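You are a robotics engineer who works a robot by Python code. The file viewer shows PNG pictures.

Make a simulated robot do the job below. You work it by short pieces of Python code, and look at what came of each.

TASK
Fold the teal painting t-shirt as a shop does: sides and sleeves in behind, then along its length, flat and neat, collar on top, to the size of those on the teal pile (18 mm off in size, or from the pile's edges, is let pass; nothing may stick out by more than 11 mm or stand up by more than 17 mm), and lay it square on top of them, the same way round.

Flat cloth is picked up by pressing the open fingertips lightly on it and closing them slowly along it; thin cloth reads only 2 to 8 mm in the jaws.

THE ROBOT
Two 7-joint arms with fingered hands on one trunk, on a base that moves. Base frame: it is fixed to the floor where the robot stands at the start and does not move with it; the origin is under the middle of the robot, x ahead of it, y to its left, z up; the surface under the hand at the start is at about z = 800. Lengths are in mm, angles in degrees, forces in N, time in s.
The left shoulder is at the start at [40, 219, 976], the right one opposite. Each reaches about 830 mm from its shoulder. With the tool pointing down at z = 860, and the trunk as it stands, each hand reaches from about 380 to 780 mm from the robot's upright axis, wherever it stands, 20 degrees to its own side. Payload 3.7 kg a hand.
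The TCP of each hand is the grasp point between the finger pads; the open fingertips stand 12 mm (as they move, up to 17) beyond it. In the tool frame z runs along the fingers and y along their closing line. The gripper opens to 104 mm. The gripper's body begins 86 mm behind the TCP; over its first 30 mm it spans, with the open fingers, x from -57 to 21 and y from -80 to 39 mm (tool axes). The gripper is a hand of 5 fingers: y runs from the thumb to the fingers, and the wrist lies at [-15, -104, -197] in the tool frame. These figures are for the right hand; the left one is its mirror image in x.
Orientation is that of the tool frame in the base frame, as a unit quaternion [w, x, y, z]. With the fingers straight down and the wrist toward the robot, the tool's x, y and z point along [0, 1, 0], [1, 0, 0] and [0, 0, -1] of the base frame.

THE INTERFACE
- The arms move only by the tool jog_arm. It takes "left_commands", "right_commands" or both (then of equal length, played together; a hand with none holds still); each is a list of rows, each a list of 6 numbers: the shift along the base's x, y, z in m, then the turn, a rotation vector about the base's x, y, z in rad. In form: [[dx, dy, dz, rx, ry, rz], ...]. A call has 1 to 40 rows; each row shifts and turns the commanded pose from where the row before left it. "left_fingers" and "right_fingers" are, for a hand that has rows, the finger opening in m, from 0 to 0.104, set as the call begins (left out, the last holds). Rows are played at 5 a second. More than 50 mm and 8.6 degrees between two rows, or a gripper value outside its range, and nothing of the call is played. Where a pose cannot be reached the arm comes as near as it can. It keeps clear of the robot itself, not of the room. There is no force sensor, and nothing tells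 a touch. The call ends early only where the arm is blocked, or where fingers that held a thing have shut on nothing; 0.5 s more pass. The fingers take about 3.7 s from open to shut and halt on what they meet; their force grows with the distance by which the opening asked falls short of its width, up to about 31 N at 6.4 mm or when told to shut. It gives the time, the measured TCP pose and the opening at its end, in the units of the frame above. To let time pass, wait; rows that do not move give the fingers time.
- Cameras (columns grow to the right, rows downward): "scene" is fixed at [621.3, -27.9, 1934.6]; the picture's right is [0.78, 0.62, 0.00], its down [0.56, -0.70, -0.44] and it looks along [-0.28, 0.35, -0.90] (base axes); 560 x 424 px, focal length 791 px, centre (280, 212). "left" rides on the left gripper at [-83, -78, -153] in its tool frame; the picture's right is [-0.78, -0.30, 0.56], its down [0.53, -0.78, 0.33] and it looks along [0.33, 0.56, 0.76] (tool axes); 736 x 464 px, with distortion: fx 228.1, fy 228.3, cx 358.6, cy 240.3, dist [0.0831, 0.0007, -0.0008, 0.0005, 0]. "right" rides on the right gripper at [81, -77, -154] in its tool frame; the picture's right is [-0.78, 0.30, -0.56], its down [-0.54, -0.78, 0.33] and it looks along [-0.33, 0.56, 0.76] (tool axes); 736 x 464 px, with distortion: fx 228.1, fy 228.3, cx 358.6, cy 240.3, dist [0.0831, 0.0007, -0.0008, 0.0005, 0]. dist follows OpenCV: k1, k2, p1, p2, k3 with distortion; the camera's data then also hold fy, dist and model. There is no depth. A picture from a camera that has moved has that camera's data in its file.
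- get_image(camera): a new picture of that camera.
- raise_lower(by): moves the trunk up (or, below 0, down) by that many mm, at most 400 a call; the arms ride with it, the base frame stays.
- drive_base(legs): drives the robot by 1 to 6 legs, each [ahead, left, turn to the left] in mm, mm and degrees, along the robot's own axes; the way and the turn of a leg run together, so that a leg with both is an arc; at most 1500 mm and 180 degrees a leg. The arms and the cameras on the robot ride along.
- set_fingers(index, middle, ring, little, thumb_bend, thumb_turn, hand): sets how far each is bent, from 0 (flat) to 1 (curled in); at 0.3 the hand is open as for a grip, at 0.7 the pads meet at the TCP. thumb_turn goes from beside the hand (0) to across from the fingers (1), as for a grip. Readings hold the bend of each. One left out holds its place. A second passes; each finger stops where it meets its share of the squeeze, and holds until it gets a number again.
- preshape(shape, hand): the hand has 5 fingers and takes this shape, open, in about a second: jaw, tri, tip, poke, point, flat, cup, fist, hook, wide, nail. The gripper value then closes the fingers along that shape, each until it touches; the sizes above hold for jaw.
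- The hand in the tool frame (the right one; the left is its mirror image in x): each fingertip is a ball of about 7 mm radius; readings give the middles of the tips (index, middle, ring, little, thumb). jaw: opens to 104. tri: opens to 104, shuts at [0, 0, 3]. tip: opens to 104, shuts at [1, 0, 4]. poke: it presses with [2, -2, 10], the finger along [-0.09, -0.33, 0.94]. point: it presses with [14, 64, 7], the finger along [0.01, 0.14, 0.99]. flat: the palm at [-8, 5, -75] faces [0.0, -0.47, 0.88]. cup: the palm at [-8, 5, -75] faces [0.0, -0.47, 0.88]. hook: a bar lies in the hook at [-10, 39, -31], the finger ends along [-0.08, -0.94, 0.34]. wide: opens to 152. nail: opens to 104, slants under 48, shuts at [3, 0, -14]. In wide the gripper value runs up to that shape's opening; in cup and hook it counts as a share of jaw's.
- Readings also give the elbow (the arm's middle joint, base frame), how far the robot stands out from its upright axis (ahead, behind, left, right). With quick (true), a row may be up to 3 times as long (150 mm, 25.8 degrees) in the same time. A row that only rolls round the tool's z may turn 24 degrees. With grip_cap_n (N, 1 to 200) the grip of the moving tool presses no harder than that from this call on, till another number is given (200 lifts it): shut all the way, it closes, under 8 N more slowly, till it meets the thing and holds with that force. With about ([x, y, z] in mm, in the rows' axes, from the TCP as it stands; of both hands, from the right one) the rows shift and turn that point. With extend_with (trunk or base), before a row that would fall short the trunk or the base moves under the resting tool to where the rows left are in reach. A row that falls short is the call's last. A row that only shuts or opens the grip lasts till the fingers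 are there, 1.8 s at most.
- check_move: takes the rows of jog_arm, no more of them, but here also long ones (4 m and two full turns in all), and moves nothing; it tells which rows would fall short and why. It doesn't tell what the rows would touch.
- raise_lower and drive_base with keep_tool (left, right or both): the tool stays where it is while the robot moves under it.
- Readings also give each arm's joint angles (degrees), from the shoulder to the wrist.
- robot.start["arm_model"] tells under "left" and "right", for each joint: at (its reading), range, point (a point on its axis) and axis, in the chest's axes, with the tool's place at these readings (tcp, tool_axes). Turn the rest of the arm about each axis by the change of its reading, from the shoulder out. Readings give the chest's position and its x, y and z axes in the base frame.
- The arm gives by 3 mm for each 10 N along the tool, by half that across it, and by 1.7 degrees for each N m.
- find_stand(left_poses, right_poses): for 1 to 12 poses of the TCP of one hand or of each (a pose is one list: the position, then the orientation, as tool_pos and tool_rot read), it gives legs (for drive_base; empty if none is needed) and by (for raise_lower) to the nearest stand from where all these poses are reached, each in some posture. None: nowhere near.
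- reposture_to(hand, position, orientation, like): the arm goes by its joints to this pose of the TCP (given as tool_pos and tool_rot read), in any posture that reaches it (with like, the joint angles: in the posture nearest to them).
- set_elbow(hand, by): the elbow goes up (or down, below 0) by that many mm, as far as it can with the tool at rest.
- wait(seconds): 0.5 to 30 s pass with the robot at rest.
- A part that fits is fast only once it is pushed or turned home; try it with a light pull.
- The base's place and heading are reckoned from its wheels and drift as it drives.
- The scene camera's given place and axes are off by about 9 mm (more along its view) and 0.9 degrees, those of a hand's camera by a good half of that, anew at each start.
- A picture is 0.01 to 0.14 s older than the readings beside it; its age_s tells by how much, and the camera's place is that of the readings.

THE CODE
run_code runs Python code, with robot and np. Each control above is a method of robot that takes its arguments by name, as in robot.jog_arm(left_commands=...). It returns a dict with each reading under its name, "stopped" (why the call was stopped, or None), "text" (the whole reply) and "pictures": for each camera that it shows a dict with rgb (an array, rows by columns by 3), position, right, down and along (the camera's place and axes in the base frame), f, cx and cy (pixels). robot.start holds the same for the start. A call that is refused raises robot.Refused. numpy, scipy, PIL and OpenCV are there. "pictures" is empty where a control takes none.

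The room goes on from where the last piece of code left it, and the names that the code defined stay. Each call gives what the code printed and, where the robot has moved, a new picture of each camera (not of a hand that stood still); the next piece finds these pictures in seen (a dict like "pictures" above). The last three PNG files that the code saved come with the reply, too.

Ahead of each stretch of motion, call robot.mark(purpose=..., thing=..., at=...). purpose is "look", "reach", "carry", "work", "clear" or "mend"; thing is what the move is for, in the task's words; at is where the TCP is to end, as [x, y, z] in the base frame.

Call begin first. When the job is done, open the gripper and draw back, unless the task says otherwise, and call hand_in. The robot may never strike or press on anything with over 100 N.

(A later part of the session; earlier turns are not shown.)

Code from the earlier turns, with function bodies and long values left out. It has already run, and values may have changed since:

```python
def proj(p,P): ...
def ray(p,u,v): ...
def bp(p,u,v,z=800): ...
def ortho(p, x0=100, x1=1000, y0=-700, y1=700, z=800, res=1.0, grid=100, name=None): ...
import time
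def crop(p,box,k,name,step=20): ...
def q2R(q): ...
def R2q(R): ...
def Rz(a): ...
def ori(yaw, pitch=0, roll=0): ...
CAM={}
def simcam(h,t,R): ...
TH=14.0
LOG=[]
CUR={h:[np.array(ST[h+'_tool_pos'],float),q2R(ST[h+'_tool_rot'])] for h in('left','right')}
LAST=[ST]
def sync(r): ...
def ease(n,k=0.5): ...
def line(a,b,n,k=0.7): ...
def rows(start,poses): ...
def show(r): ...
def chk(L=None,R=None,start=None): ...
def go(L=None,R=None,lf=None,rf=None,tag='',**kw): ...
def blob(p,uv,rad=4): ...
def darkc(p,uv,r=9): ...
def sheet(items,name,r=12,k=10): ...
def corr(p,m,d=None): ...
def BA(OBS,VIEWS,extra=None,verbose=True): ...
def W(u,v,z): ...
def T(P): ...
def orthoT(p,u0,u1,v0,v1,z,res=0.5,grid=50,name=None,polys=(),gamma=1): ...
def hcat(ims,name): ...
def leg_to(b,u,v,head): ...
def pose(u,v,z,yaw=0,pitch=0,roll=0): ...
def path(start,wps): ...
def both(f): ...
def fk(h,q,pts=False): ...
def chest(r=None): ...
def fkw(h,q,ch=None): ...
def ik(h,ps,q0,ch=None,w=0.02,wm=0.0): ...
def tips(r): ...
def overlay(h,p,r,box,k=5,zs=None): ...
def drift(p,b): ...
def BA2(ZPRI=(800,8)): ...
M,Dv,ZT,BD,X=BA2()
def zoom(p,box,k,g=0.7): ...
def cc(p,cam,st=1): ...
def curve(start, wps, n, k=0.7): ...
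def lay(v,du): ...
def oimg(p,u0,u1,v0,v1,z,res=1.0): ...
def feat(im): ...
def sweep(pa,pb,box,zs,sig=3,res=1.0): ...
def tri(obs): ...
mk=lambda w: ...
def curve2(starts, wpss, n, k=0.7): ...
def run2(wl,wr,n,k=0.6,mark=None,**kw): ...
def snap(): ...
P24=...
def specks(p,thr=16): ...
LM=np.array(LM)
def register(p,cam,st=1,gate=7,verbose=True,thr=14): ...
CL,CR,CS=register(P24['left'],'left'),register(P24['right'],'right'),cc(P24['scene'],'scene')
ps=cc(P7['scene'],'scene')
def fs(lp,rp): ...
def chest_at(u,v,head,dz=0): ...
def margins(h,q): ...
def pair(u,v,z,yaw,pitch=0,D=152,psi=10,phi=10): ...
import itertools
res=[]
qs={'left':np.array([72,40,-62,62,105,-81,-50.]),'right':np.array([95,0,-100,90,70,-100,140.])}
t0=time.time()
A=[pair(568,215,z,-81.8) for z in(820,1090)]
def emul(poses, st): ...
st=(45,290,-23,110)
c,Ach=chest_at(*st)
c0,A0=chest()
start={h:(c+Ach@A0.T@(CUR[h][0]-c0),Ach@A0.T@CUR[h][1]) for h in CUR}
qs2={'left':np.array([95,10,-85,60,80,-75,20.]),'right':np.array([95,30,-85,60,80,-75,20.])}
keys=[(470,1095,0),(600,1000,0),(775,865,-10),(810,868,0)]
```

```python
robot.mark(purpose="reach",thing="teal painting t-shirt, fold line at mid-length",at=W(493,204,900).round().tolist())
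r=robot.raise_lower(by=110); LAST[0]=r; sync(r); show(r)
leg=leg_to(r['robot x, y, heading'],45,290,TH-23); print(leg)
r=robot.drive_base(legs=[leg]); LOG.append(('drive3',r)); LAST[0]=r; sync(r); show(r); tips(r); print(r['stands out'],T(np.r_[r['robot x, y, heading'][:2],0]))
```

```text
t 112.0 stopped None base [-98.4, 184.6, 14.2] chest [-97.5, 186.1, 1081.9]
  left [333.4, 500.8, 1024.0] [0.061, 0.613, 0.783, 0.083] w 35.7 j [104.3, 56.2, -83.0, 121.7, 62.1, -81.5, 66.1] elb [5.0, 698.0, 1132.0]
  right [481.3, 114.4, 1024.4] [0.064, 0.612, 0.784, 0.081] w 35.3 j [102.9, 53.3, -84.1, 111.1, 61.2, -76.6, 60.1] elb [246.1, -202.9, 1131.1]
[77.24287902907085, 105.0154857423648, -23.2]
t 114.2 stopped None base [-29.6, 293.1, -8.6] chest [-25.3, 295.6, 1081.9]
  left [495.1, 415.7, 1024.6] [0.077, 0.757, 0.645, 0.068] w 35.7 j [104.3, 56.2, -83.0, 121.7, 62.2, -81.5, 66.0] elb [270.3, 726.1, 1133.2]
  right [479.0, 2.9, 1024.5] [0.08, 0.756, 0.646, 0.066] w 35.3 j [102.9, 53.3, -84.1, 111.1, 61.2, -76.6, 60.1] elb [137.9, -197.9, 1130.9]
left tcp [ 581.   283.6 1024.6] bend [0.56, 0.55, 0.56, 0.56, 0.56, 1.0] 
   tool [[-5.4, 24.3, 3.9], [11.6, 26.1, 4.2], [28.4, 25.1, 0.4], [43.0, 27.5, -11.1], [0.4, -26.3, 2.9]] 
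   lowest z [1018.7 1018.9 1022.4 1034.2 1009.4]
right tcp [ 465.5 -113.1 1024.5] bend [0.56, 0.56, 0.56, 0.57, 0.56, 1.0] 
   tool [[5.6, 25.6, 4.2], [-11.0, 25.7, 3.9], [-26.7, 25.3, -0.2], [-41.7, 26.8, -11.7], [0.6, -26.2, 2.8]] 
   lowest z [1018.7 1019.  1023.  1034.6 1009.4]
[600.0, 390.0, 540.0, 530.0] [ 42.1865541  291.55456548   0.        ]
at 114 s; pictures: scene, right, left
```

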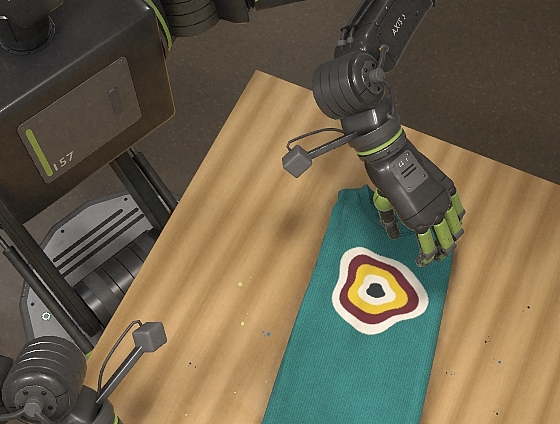

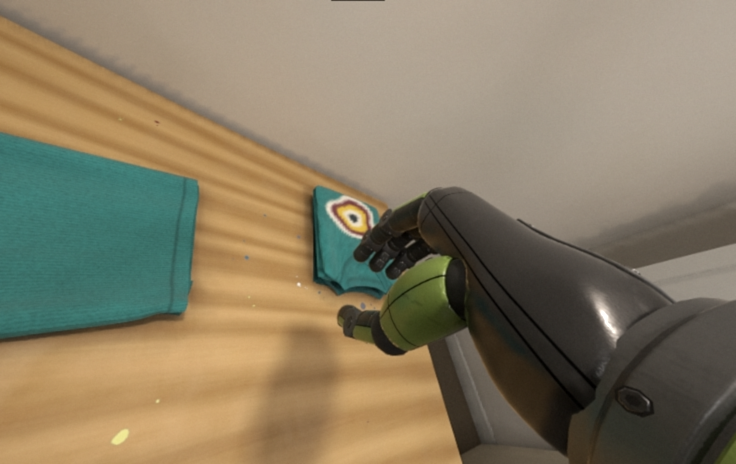

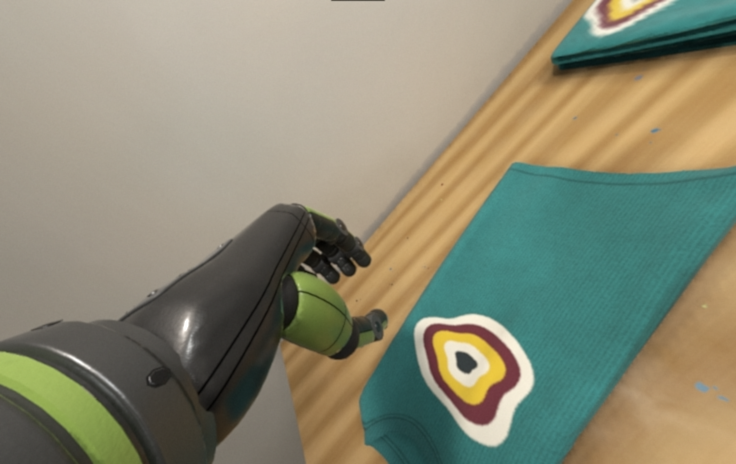

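```python
P25={k:dict(v) for k,v in seen.items()}
# keep only true specks
good=[]
for l in LM:
    t=T(l)
    if (275<t[0]<310) or (434<t[0]<450 and 140<t[1]<205 and not(abs(t[1]-166)<1)) or (577<t[0]<586 and t[1]>100 and t[1]<145) or t[0]>780 and t[1]>400: continue
    good.append(l)
LM=np.array(good)
CL2,CR2,CS=register(P25['left'],'left',gate=9),register(P25['right'],'right',gate=9),cc(P25['scene'],'scene')
hcat([orthoT(CL2,400,760,-60,500,812,0.5,25)],'c1.png')
hcat([orthoT(CR2,400,760,-60,250,812,0.5,25),zoom(P25['right'],(120,160,230,340),4,0.6)],'c2.png')
print('eye',tri([(CS,darkc(P25['scene'],(375,289),12)),(CL2,darkc(P25['left'],(466,362),16)),(CL,darkc(P24['left'],(468,201),14))]))
print('earF',tri([(CS,(438.3,200)),(CL2,(363.5,445))]))
print('hemF',tri([(CR2,(198.3,179.5)),(CL2,(514,162.5)),(CR,(342.8,202.5))]))
print('hemN',tri([(CR2,(184,314)),(CR,(326,317))]))
crop(P25['scene'],(310,170,480,260),8,'c3.png')
```

```text
left 9 d(uvz) [-1.5 -2.   0.7] rot [-0.11 -0.01  0.04] rms 0.15
right 8 d(uvz) [-1.1 -0.3 -0.3] rot [-0.03  0.06  0.34] rms 0.07
eye (array([554.3, 290.1, 814.6]), [array([-0.3,  0.2]), array([ 0. , -0.1]), array([-0.7,  0.1])])
earF (array([589.1, 484.4, 795.5]), [array([0., 0.]), array([-0.1,  0.1])])
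hemF (array([696. ,  -3.9, 818.6]), [array([-0.8,  0.9]), array([-0.8, -0.4]), array([0.4, 0. ])])
hemN (array([491.8, -24.9, 836.9]), [array([-0.7, -1.8]), array([0.1, 2.2])])
at 114 s; pictures: c1.png, c2.png, c3.png
```

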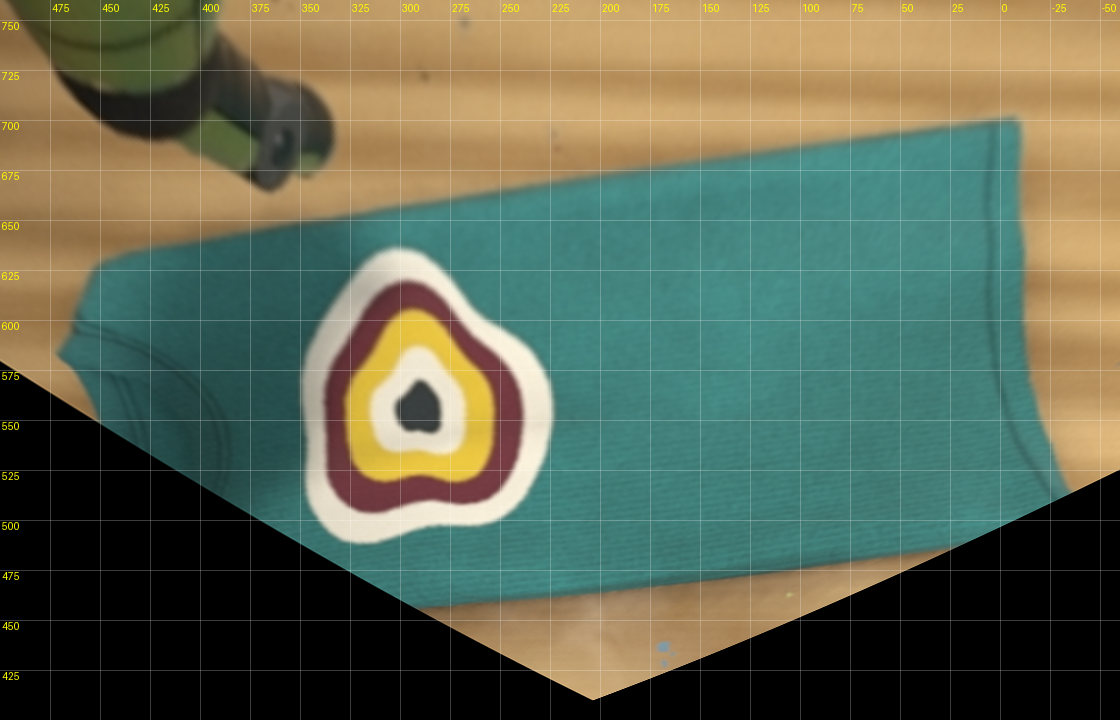

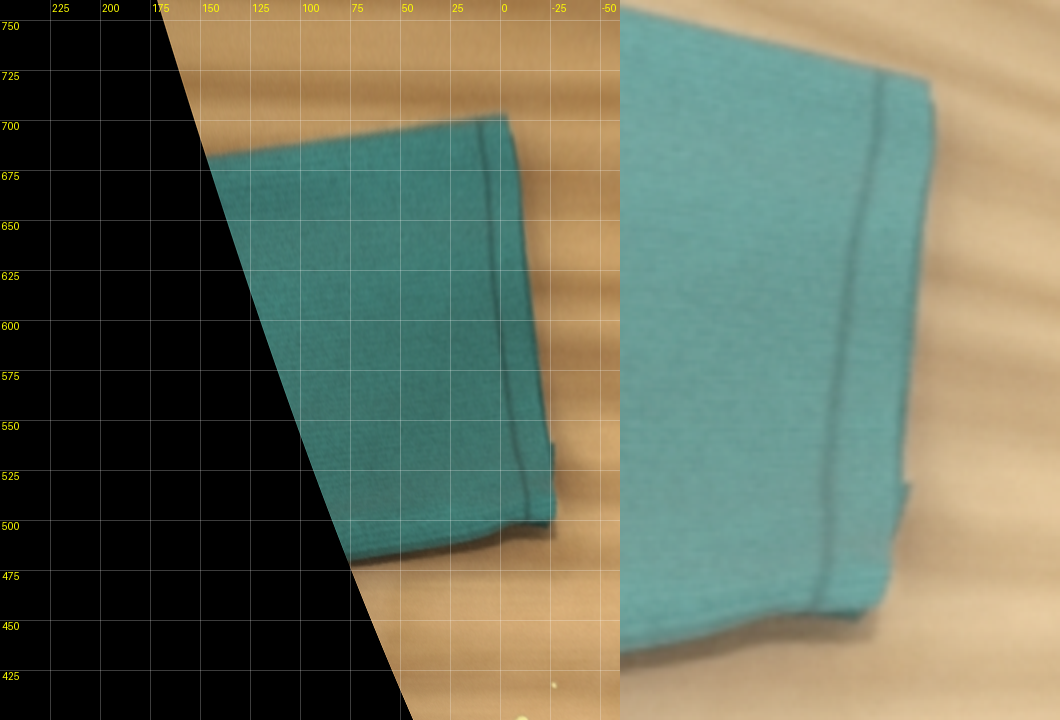

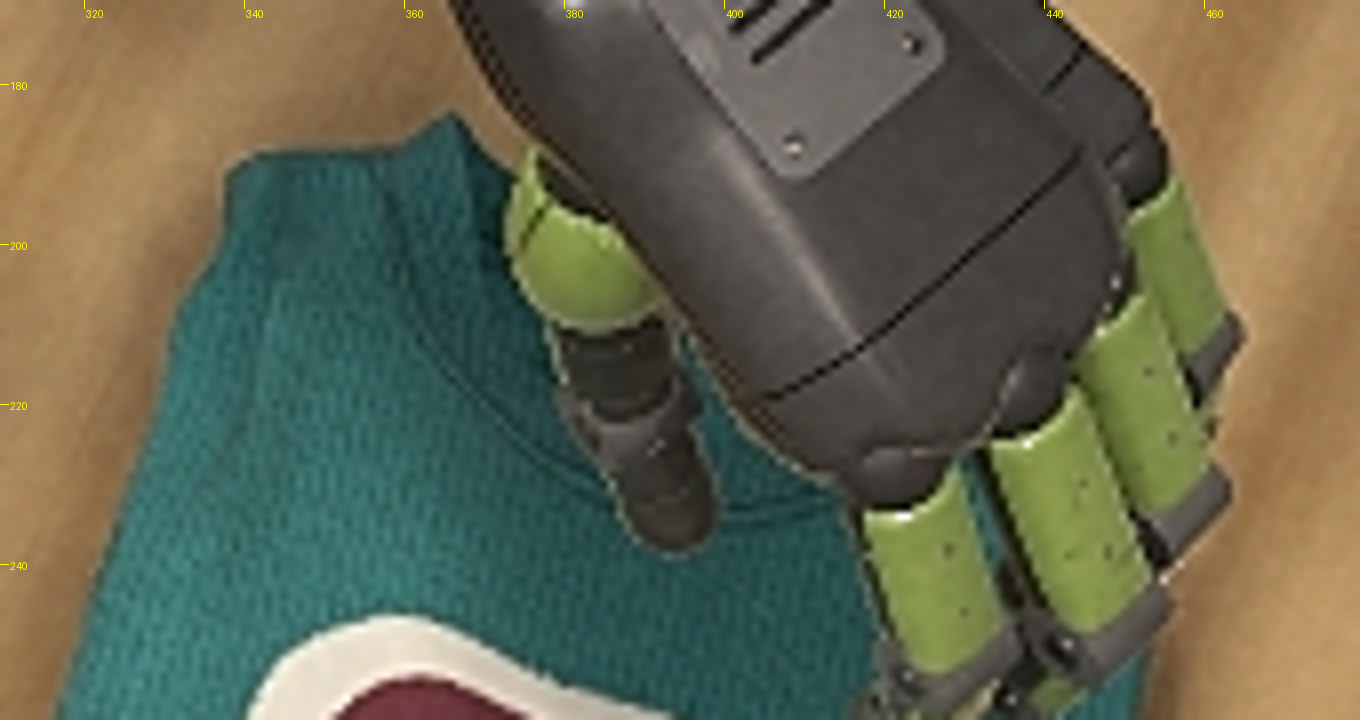

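```python
AU,AV,AY=567.3+2.5,210+3.5,-81.9
def mind(L,R):
    return min(np.linalg.norm((a[0]+a[1]@CAM['left'][0])-(b[0]+b[1]@CAM['right'][0])) for a,b in zip(L,R))
g1=pair(AU,AV,935,AY,D=156); g2=pair(AU,AV,850,AY,D=156)
g1[1]=(g1[1][0]+W(-5,-25,0),g1[1][1])
L,R=curve2([CUR['left'],CUR['right']],[[g1[0],g2[0]],[g1[1],g2[1]]],20,0.7)
print(mind(L,R), max(np.degrees(np.linalg.norm(x[3:])) for x in rows(CUR['left'],L)))
c=robot.check_move(left_commands=rows(CUR['left'],L),right_commands=rows(CUR['right'],R)); print(c['text'][:300])
if 'every row' in c['text']:
    robot.mark(purpose="reach",thing="teal painting t-shirt, fold line at mid-length",at=R[-1][0].round().tolist())
    r=go(L,R,lf=52,rf=52,tag='above3'); tips(r)
```

```text
76.35406610733197 6.420798693909339
every row is in reach
left fingertips at the last pose, as now bent (base frame): [[572.0, 349.0, 847.0], [588.0, 351.0, 844.0], [605.0, 356.0, 845.0], [622.0, 356.0, 854.0], [567.0, 400.0, 847.0]]
right fingertips at the last pose, as now bent (base frame): [[447.0, 298.0, 847.0], [433.0, 289.0, 84
t 119.4 stopped None base [-29.5, 293.1, -8.7] chest [-24.2, 297.0, 1080.2]
  left [573.4, 374.3, 849.2] [0.009, 0.991, 0.104, -0.087] w 50.5 j [80.1, 34.2, -77.2, 58.3, 112.9, -72.9, -47.4] elb [338.8, 624.0, 1037.9]
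  right [428.2, 315.1, 849.2] [-0.023, 0.958, 0.274, 0.084] w 50.9 j [90.5, -8.1, -97.6, 88.5, 61.9, -108.1, 146.3] elb [295.9, 87.9, 1081.1]
   err left [-0.1 -0.1 -0.8]   err right [-0.8 -0.6 -0.8]
left tcp [646.9 224.5 849.2] bend [0.5, 0.5, 0.5, 0.5, 0.51, 1.0] 
   tool [[-5.4, 33.0, 4.0], [10.9, 32.4, 3.7], [28.2, 32.2, 0.1], [42.7, 35.4, -12.1], [-0.5, -33.6, 2.9]] 
   lowest z [839.2 836.6 837.2 846.7 839.4]
right tcp [491.7 202.1 849.2] bend [0.5, 0.5, 0.5, 0.5, 0.51, 1.0] 
   tool [[5.6, 33.1, 4.6], [-10.7, 32.2, 4.4], [-27.1, 33.1, 0.2], [-42.1, 35.0, -11.9], [-0.2, -33.4, 3.3]] 
   lowest z [838.7 836.1 837.4 846.7 838.8]
at 119 s; pictures: scene, right, left
```

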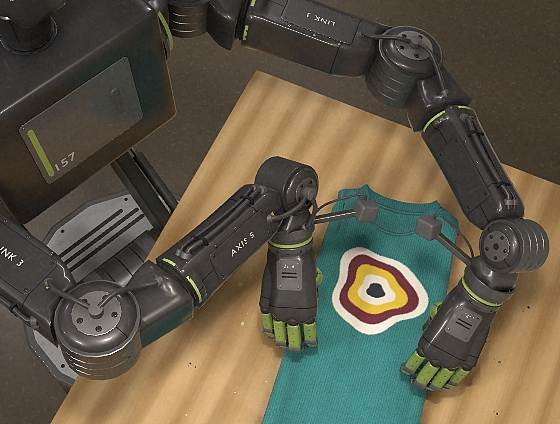

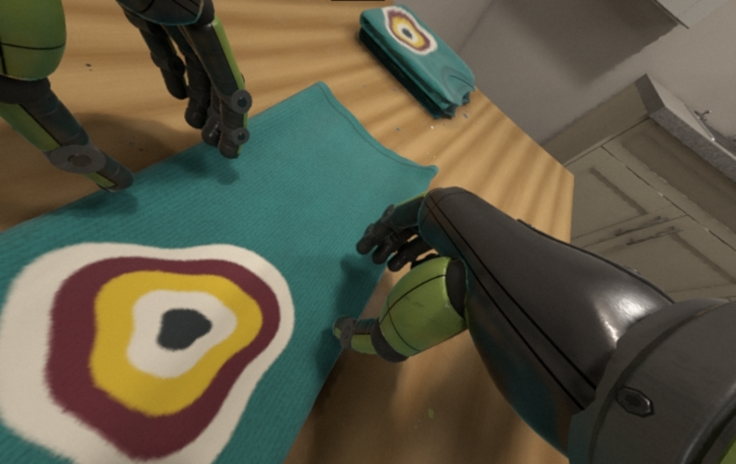

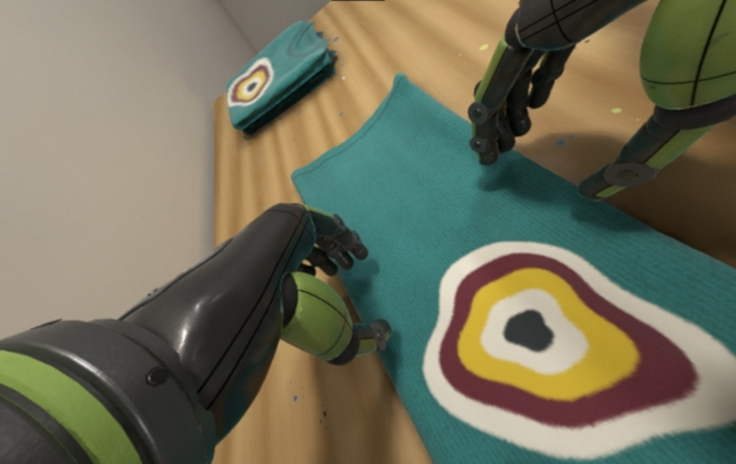

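```python
P26={k:dict(v) for k,v in seen.items()}; r26=r
hcat([overlay('left',corr(P26['left'],M['left']),r,(290,200,430,380),zs=812),overlay('right',corr(P26['right'],M['right']),r,(290,200,430,380),zs=812)],'c1.png')
CL3,CR3=register(P26['left'],'left',gate=10),register(P26['right'],'right',gate=10)
def truetips(h,C,r):
    # fingertips in the registered camera's world
    p=corr(seen[h] if False else C['_raw'],M[h]); A=np.stack([p['right'],p['down'],p['along']],1); B=np.stack([C['right'],C['down'],C['along']],1)
    t=np.array(r[h+'_tool_pos']); F=np.r_[[t],t+np.array(r[h+'_fingertips'])@q2R(r[h+'_tool_rot']).T]
    return C['position']+(F-p['position'])@A@B.T
CL3['_raw']=P26['left']; CR3['_raw']=P26['right']
ax=np.array([np.sin(np.radians(8.1)),-np.cos(np.radians(8.1))]); lat=np.array([np.cos(np.radians(8.1)),np.sin(np.radians(8.1))])
for h,C in(('left',CL3),('right',CR3)):
    F=T(truetips(h,C,r)); print(h,F.round(1).tolist()); print('  along from eye',((F[:,:2]-[554.3,290.1])@ax).round(1),'lat from centre',((F[:,:2]-[567.3,210])@lat).round(1))
print('eye',tri([(CL3,darkc(P26['left'],(527,330),32)),(CR3,darkc(P26['right'],(184,328),32))]))
print('hemN tip',tri([(CL3,(401,72)),(CR3,(436,166))]),'hemF',tri([(CL3,(293,173)),(CR3,(322,81))]))
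hcat([zoom(P26['left'],(280,50,440,200),4,0.6),zoom(P26['right'],(300,60,460,210),4,0.6)],'c2.png')
```

```text
left 6 d(uvz) [-3.5 -1.  -1.6] rot [0.27 0.15 0.12] rms 0.22
right 5 d(uvz) [1.1 1.  0.7] rot [-0.05 -0.09  0.07] rms 0.11
left [[642.2, 221.8, 847.2], [635.0, 189.1, 844.0], [651.2, 189.1, 841.4], [668.8, 188.7, 841.9], [685.1, 184.9, 851.4], [642.4, 255.5, 844.6]]
  along from eye [ 80.  111.4 113.6 116.5 122.6  46.7] lat from centre [ 75.9  64.1  80.1  97.5 113.1  80.8]
right [[492.1, 200.7, 850.0], [508.2, 171.1, 846.6], [492.7, 167.0, 844.0], [476.9, 161.0, 845.2], [461.4, 154.0, 854.5], [482.2, 232.6, 846.6]]
  along from eye [ 79.8 111.3 113.2 116.9 121.6  46.8] lat from centre [ -75.8  -64.   -80.   -96.4 -112.8  -81. ]
eye (array([556.5, 291.6, 820.1]), [array([-0.3, -0.3]), array([-0.4,  0.3])])
hemN tip (array([503.7,  -2.3, 847.2]), [array([-0.1, -0.6]), array([-0.4,  0.3])]) hemF (array([689.4,   4.3, 824.1]), [array([-0.3, -0.5]), array([-0.4,  0.5])])
at 119 s; pictures: c1.png, c2.png
```

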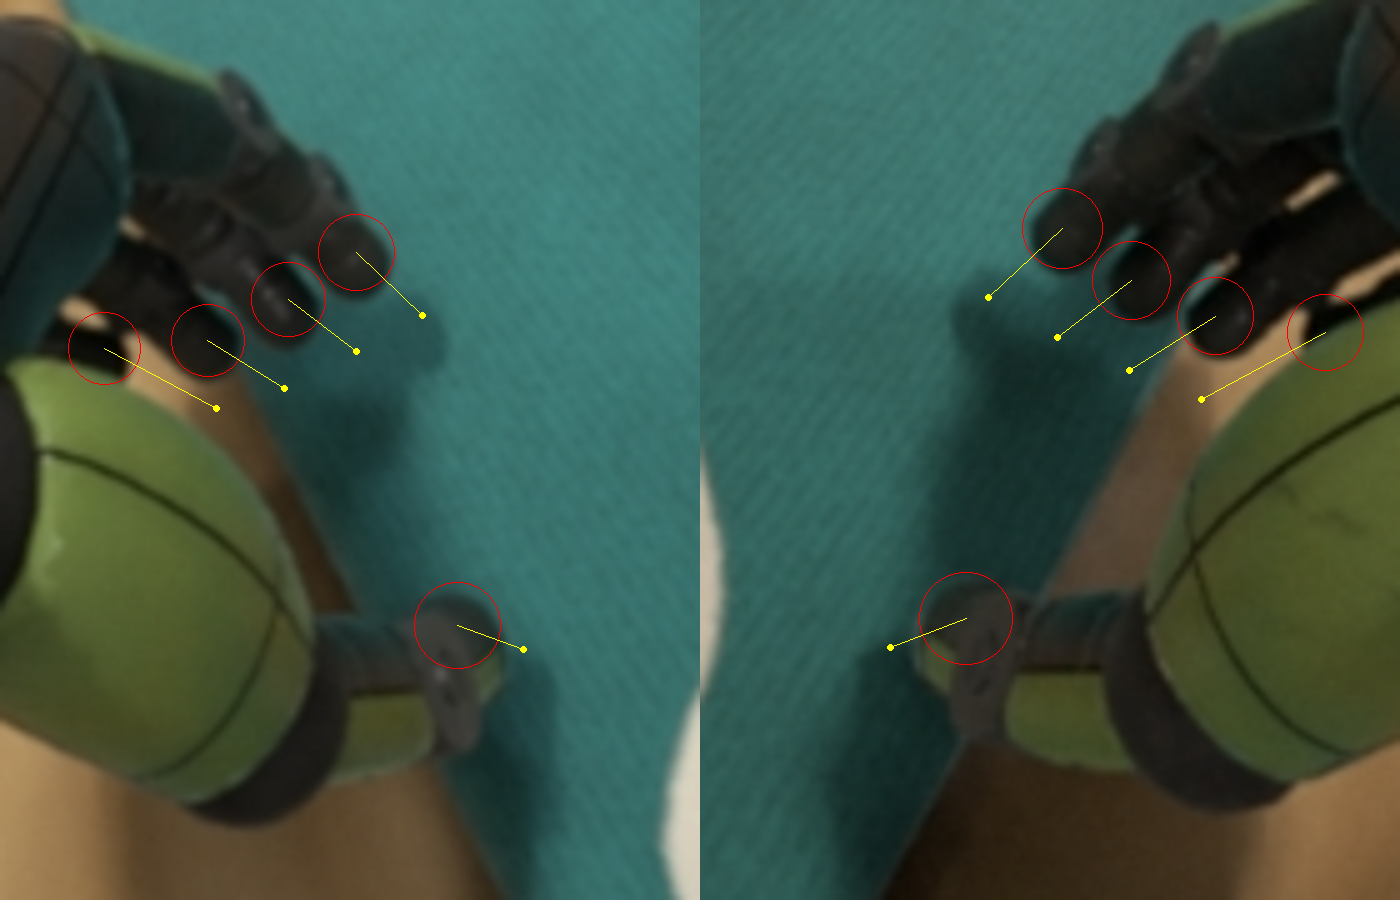

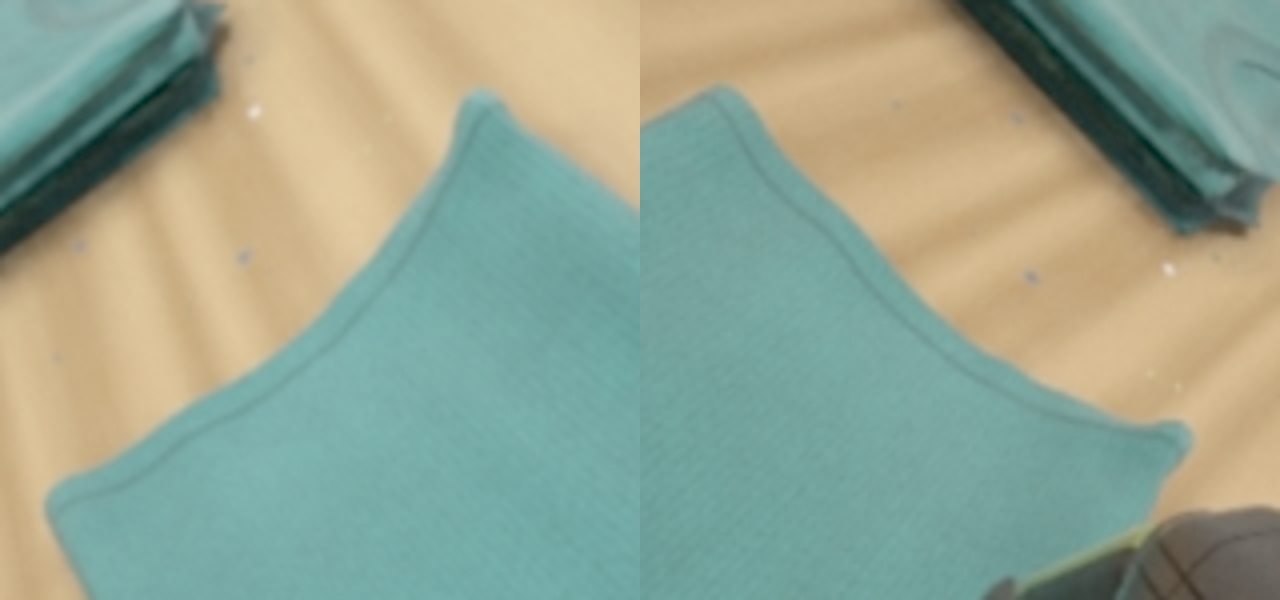

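```python
Rr=CUR['right'][1]
R=curve(CUR['right'],[(W(494,150,868),Rr),(W(498,50,872),Rr),(W(499,21,858),Rr)],10,0.6)
R+=line(R[-1],(W(496,20,818.5),Rr),6,0.8); R+=[R[-1]]*2
c=robot.check_move(right_commands=rows(CUR['right'],R)); print(c['text'][:100])
if 'every row' in c['text']:
    robot.mark(purpose="work",thing="teal painting t-shirt, press the raised hem corner flat",at=R[-1][0].round().tolist())
    r=go(None,R,tag='press1'); tips(r)
```

```text
every row is in reach
right fingertips at the last pose, as now bent (base frame): [[499.0, 115.0, 8
t 123.4 stopped None base [-29.5, 293.1, -8.7] chest [-24.2, 296.2, 1080.9]
  left [573.2, 373.9, 850.0] [0.009, 0.991, 0.104, -0.087] w 50.5 j [79.7, 34.2, -76.5, 58.4, 112.4, -73.1, -47.3] elb [337.9, 624.0, 1037.0]
  right [476.0, 138.8, 818.7] [-0.024, 0.958, 0.274, 0.086] w 50.9 j [92.4, 19.3, -105.9, 100.0, 55.7, -93.4, 136.7] elb [266.9, -59.9, 1089.0]
   err left [-0.3 -0.5  0. ]   err right [-0.4 -0.6  0.2]
left tcp [646.6 224.1 850. ] bend [0.5, 0.5, 0.5, 0.5, 0.51, 1.0] 
   tool [[-5.4, 33.0, 4.0], [10.9, 32.4, 3.7], [28.2, 32.2, 0.1], [42.7, 35.4, -12.1], [-0.5, -33.6, 2.9]] 
   lowest z [840.  837.4 838.  847.5 840.2]
right tcp [495.4  19.5 818.7] bend [0.5, 0.5, 0.5, 0.5, 0.5, 1.0] 
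   tool [[5.6, 33.1, 4.6], [-10.7, 32.2, 4.4], [-27.1, 33.1, 0.2], [-42.1, 35.0, -11.9], [-0.2, -33.4, 3.3]] 
   lowest z [808.2 805.5 806.7 816.  808.4]
at 124 s; pictures: scene, right
```

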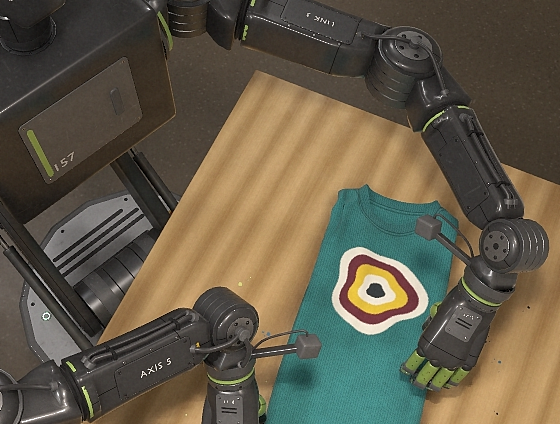

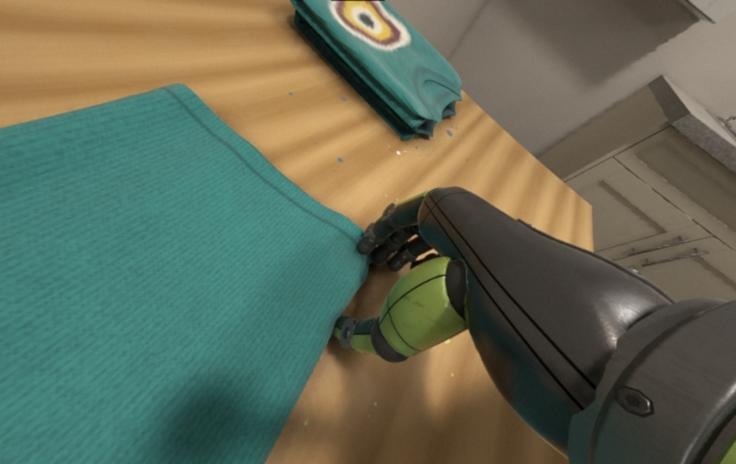

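```python
P27=snap()
hcat([zoom(P27['right'],(290,180,430,360),5,0.55),zoom(P27['left'],(340,20,480,200),5,0.55)],'c1.png')
```

```text
at 124 s; pictures: c1.png
```

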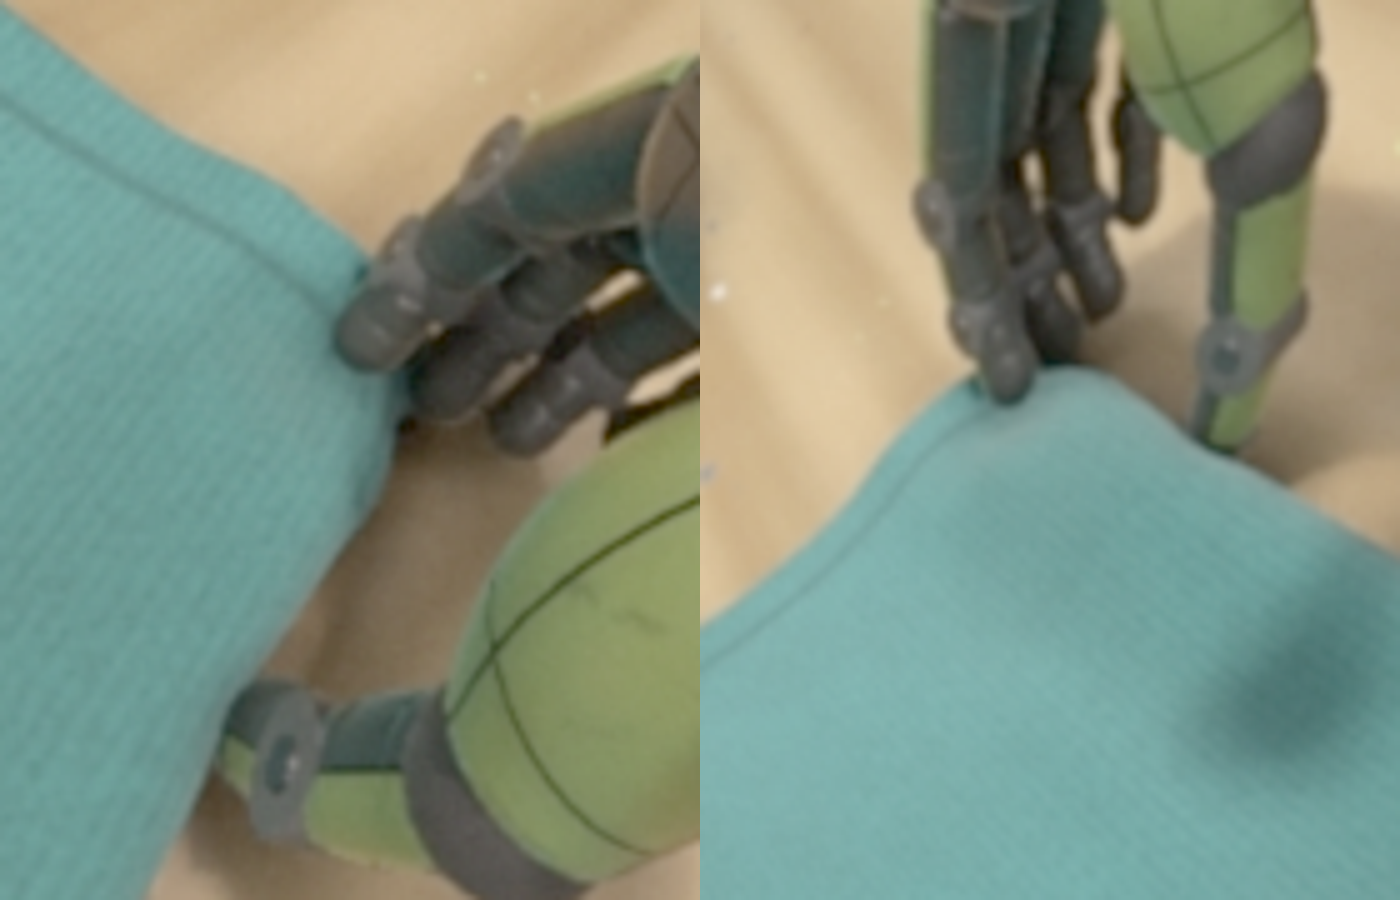

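```python
R=line(CUR['right'],(W(496,20,815),Rr),2,0); R+=[R[-1]]
R+=curve(R[-1],[(W(497,22,838),Rr),(W(504,36,852),Rr)],5,0.7)
r=go(None,R,tag='press1b'); tips(r)
P28=snap()
hcat([zoom(P28['right'],(290,180,430,360),5,0.55),zoom(P28['left'],(340,20,480,200),5,0.55)],'c1.png')
```

```text
t 125.6 stopped None base [-29.5, 293.1, -8.7] chest [-24.0, 296.2, 1080.9]
  left [573.2, 373.8, 850.0] [0.009, 0.991, 0.104, -0.087] w 50.5 j [79.7, 34.2, -76.5, 58.5, 112.4, -73.1, -47.2] elb [337.9, 624.0, 1037.0]
  right [479.9, 156.7, 851.5] [-0.023, 0.958, 0.274, 0.085] w 51.3 j [94.7, 16.9, -102.4, 98.6, 58.9, -96.6, 135.0] elb [271.9, -48.0, 1102.1]
   err left [-0.3 -0.6  0. ]   err right [-0.4 -0.2 -0.5]
left tcp [646.6 224.  850. ] bend [0.5, 0.5, 0.5, 0.5, 0.51, 1.0] 
   tool [[-5.4, 33.0, 4.0], [10.9, 32.4, 3.7], [28.2, 32.2, 0.1], [42.7, 35.4, -12.1], [-0.5, -33.6, 2.9]] 
   lowest z [840.  837.4 838.  847.5 840.2]
right tcp [503.6  35.9 851.5] bend [0.5, 0.5, 0.5, 0.5, 0.5, 1.0] 
   tool [[5.6, 33.1, 4.6], [-10.7, 32.2, 4.4], [-27.1, 33.1, 0.2], [-42.1, 35.0, -11.9], [-0.2, -33.4, 3.3]] 
   lowest z [841.  838.4 839.6 848.9 841.1]
at 126 s; pictures: scene, right, c1.png
```

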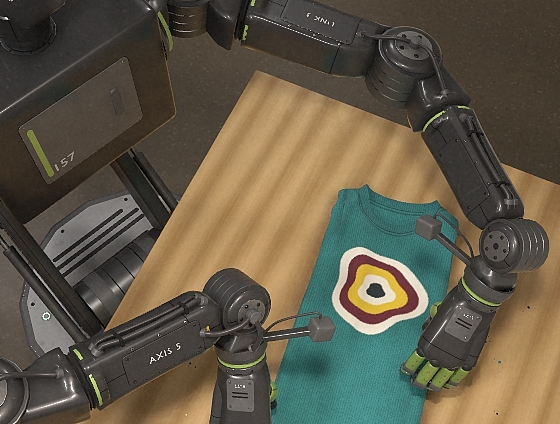

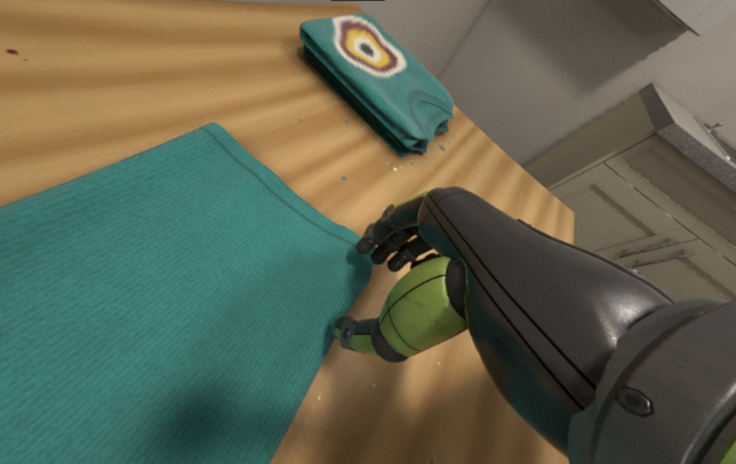

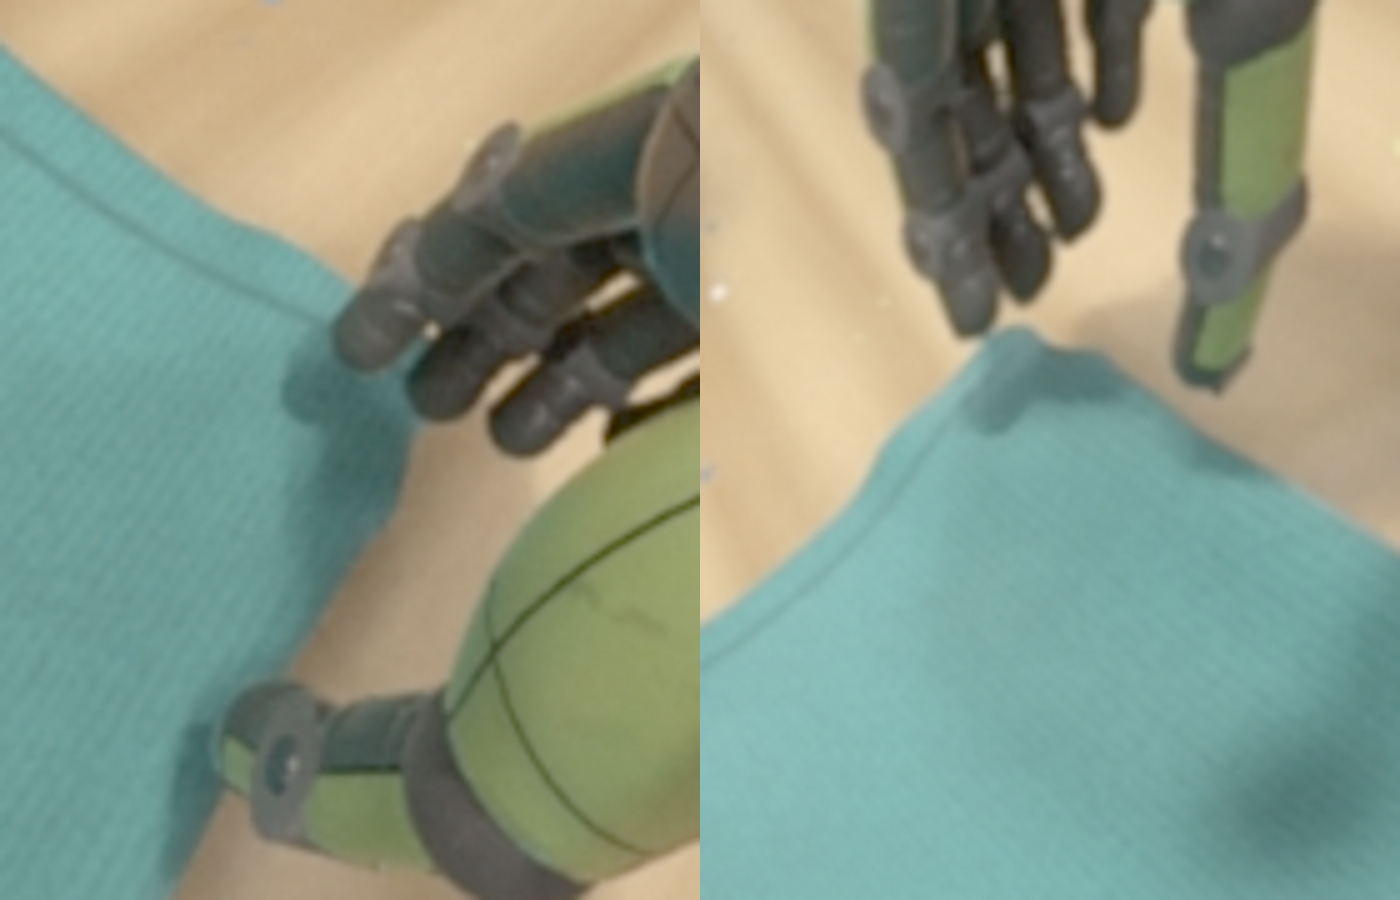

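```python
R=line(CUR['right'],(W(507,30,815.5),Rr),6,0.8); R+=[R[-1]]*2
R+=curve(R[-1],[(W(507,34,845),Rr),(W(501,110,862),Rr),(W(493.5,190,856),Rr),(W(492.5,202.5,842),Rr)],13,0.7)
r=go(None,R,tag='press1c'); tips(r)
P29=snap()
hcat([zoom(P29['right'],(300,60,460,230),4,0.55),zoom(P29['left'],(280,30,440,200),4,0.55)],'c1.png')
```

```text
t 130.3 stopped None base [-29.5, 293.1, -8.7] chest [-24.2, 297.0, 1082.5]
  left [573.1, 373.9, 849.9] [0.009, 0.991, 0.104, -0.088] w 50.5 j [79.6, 34.1, -76.6, 58.4, 112.3, -73.0, -47.3] elb [338.1, 623.8, 1037.8]
  right [428.1, 315.5, 841.7] [-0.022, 0.958, 0.274, 0.084] w 52.4 j [88.8, -8.1, -97.8, 88.2, 60.3, -108.1, 146.3] elb [296.0, 88.2, 1074.1]
   err left [-0.4 -0.5 -0.1]   err right [-0.8 -0.1 -0.3]
left tcp [646.5 224.1 849.9] bend [0.5, 0.5, 0.5, 0.5, 0.51, 1.0] 
   tool [[-5.4, 33.0, 4.0], [10.9, 32.4, 3.7], [28.2, 32.2, 0.1], [42.7, 35.4, -12.1], [-0.5, -33.6, 2.9]] 
   lowest z [839.9 837.3 837.8 847.3 840.1]
right tcp [491.7 202.6 841.7] bend [0.5, 0.5, 0.5, 0.5, 0.5, 1.0] 
   tool [[5.6, 33.1, 4.6], [-10.7, 32.2, 4.4], [-27.1, 33.1, 0.2], [-42.1, 35.0, -11.9], [-0.2, -33.4, 3.3]] 
   lowest z [831.3 828.6 829.9 839.3 831.3]
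at 130 s; pictures: scene, right, c1.png
```

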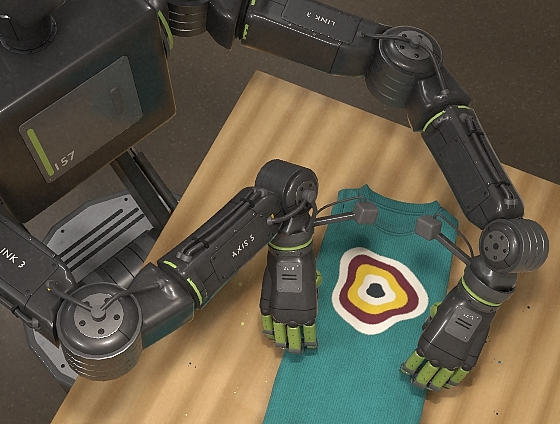

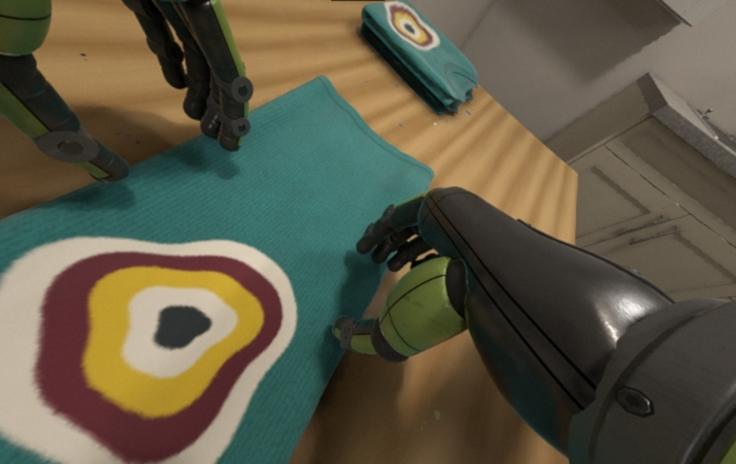

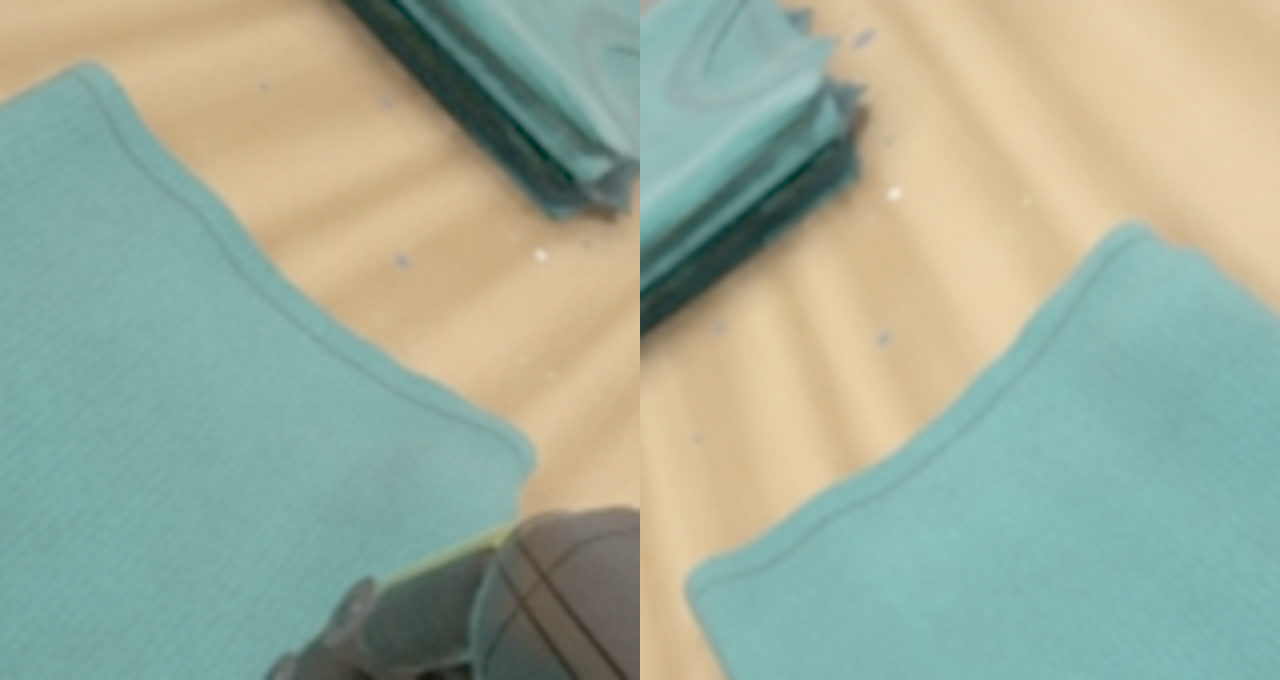

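```python
GP=dict(D=156,psi=10,phi=9)
g=pair(AU,AV,815.5,AY,2,**GP)
print(np.linalg.norm((g[0][0]+g[0][1]@CAM['left'][0])-(g[1][0]+g[1][1]@CAM['right'][0])))
robot.mark(purpose="reach",thing="teal painting t-shirt, pinch the fold line at mid-length",at=g[1][0].round().tolist())
L=line(CUR['left'],g[0],7,1); R=line(CUR['right'],g[1],7,1)
r=go(L,R,tag='touch4'); tips(r)
```

```text
70.68700360964849
t 132.1 stopped None base [-29.5, 293.1, -8.7] chest [-25.9, 297.0, 1084.2]
  left [573.0, 373.8, 818.8] [0.028, 0.992, 0.102, -0.073] w 51.7 j [75.1, 34.7, -75.3, 58.7, 112.0, -68.6, -51.2] elb [333.0, 628.1, 1020.0]
  right [428.2, 315.5, 817.7] [-0.003, 0.958, 0.275, 0.077] w 52.4 j [84.0, -9.7, -98.4, 85.0, 55.2, -109.6, 144.3] elb [293.0, 96.9, 1049.0]
   err left [-0.5 -0.6  3.3]   err right [-0.8 -0.2  2.2]
left tcp [646.4 224.1 818.8] bend [0.5, 0.51, 0.5, 0.5, 0.5, 1.0] 
   tool [[-5.4, 33.0, 4.0], [11.1, 32.1, 4.4], [28.2, 32.2, 0.1], [42.7, 35.4, -12.1], [-0.7, -33.9, 2.3]] 
   lowest z [810.  807.1 808.8 818.8 808.3]
right tcp [491.8 202.5 817.7] bend [0.49, 0.5, 0.5, 0.5, 0.5, 1.0] 
   tool [[5.6, 33.1, 4.6], [-10.7, 32.2, 4.4], [-27.1, 33.1, 0.2], [-42.1, 35.0, -11.9], [-0.2, -33.4, 3.3]] 
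   lowest z [808.2 805.9 807.7 817.5 806.2]
at 132 s; pictures: scene, right, left
```

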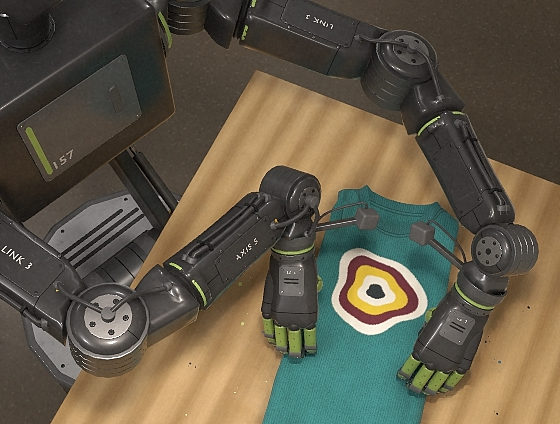

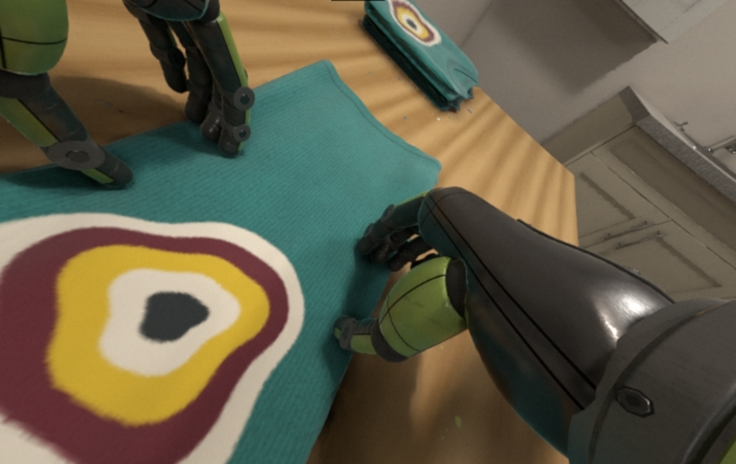

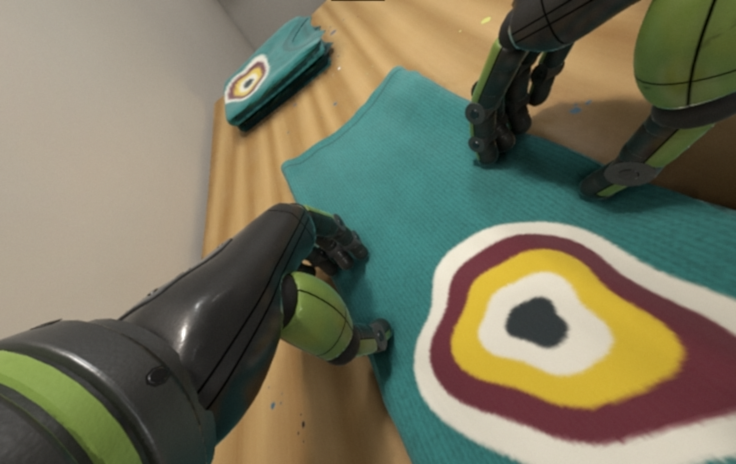

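```python
gl=(g[0][0]+[0,0,1.1],g[0][1])
r=go([gl]*12,[g[1]]*12,lf=0,rf=0,tag='close3'); tips(r)
P30=snap()
hcat([zoom(P30['left'],(300,210,470,380),4,0.6),zoom(P30['right'],(260,210,430,380),4,0.6)],'c1.png')
hcat([zoom(P30['left'],(450,70,680,260),3,0.6),zoom(P30['right'],(60,70,290,260),3,0.6)],'c2.png')
```

```text
t 135.0 stopped None base [-29.5, 293.1, -8.6] chest [-25.5, 296.9, 1084.1]
  left [572.5, 374.2, 819.4] [0.027, 0.992, 0.102, -0.073] w 0.0 j [75.2, 34.9, -75.3, 59.1, 112.0, -68.7, -51.0] elb [331.9, 629.0, 1019.8]
  right [429.0, 314.9, 818.0] [-0.002, 0.958, 0.275, 0.077] w 8.0 j [84.1, -9.7, -98.4, 85.0, 55.2, -109.7, 144.2] elb [293.0, 96.9, 1049.0]
   err left [-1.  -0.2  2.8]   err right [ 0.  -0.8  2.5]
left tcp [646.  224.6 819.4] bend [0.69, 0.71, 0.71, 0.72, 0.67, 1.0] 
   tool [[-6.8, 3.3, 3.8], [10.5, 3.9, 3.5], [27.4, -0.1, 1.4], [43.3, 1.8, -11.7], [-1.6, -13.5, 2.8]] 
   lowest z [809.8 807.5 806.9 817.5 809.4]
right tcp [492.4 201.8 818. ] bend [0.71, 0.72, 0.72, 0.72, 0.55, 1.0] 
   tool [[6.1, 0.4, 3.3], [-11.2, 1.2, 4.0], [-26.5, -0.9, -0.2], [-43.3, 1.0, -11.6], [0.0, -30.7, 2.7]] 
   lowest z [808.7 805.4 807.2 816.1 807.1]
at 136 s; pictures: scene, right, left, c1.png, c2.png
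```

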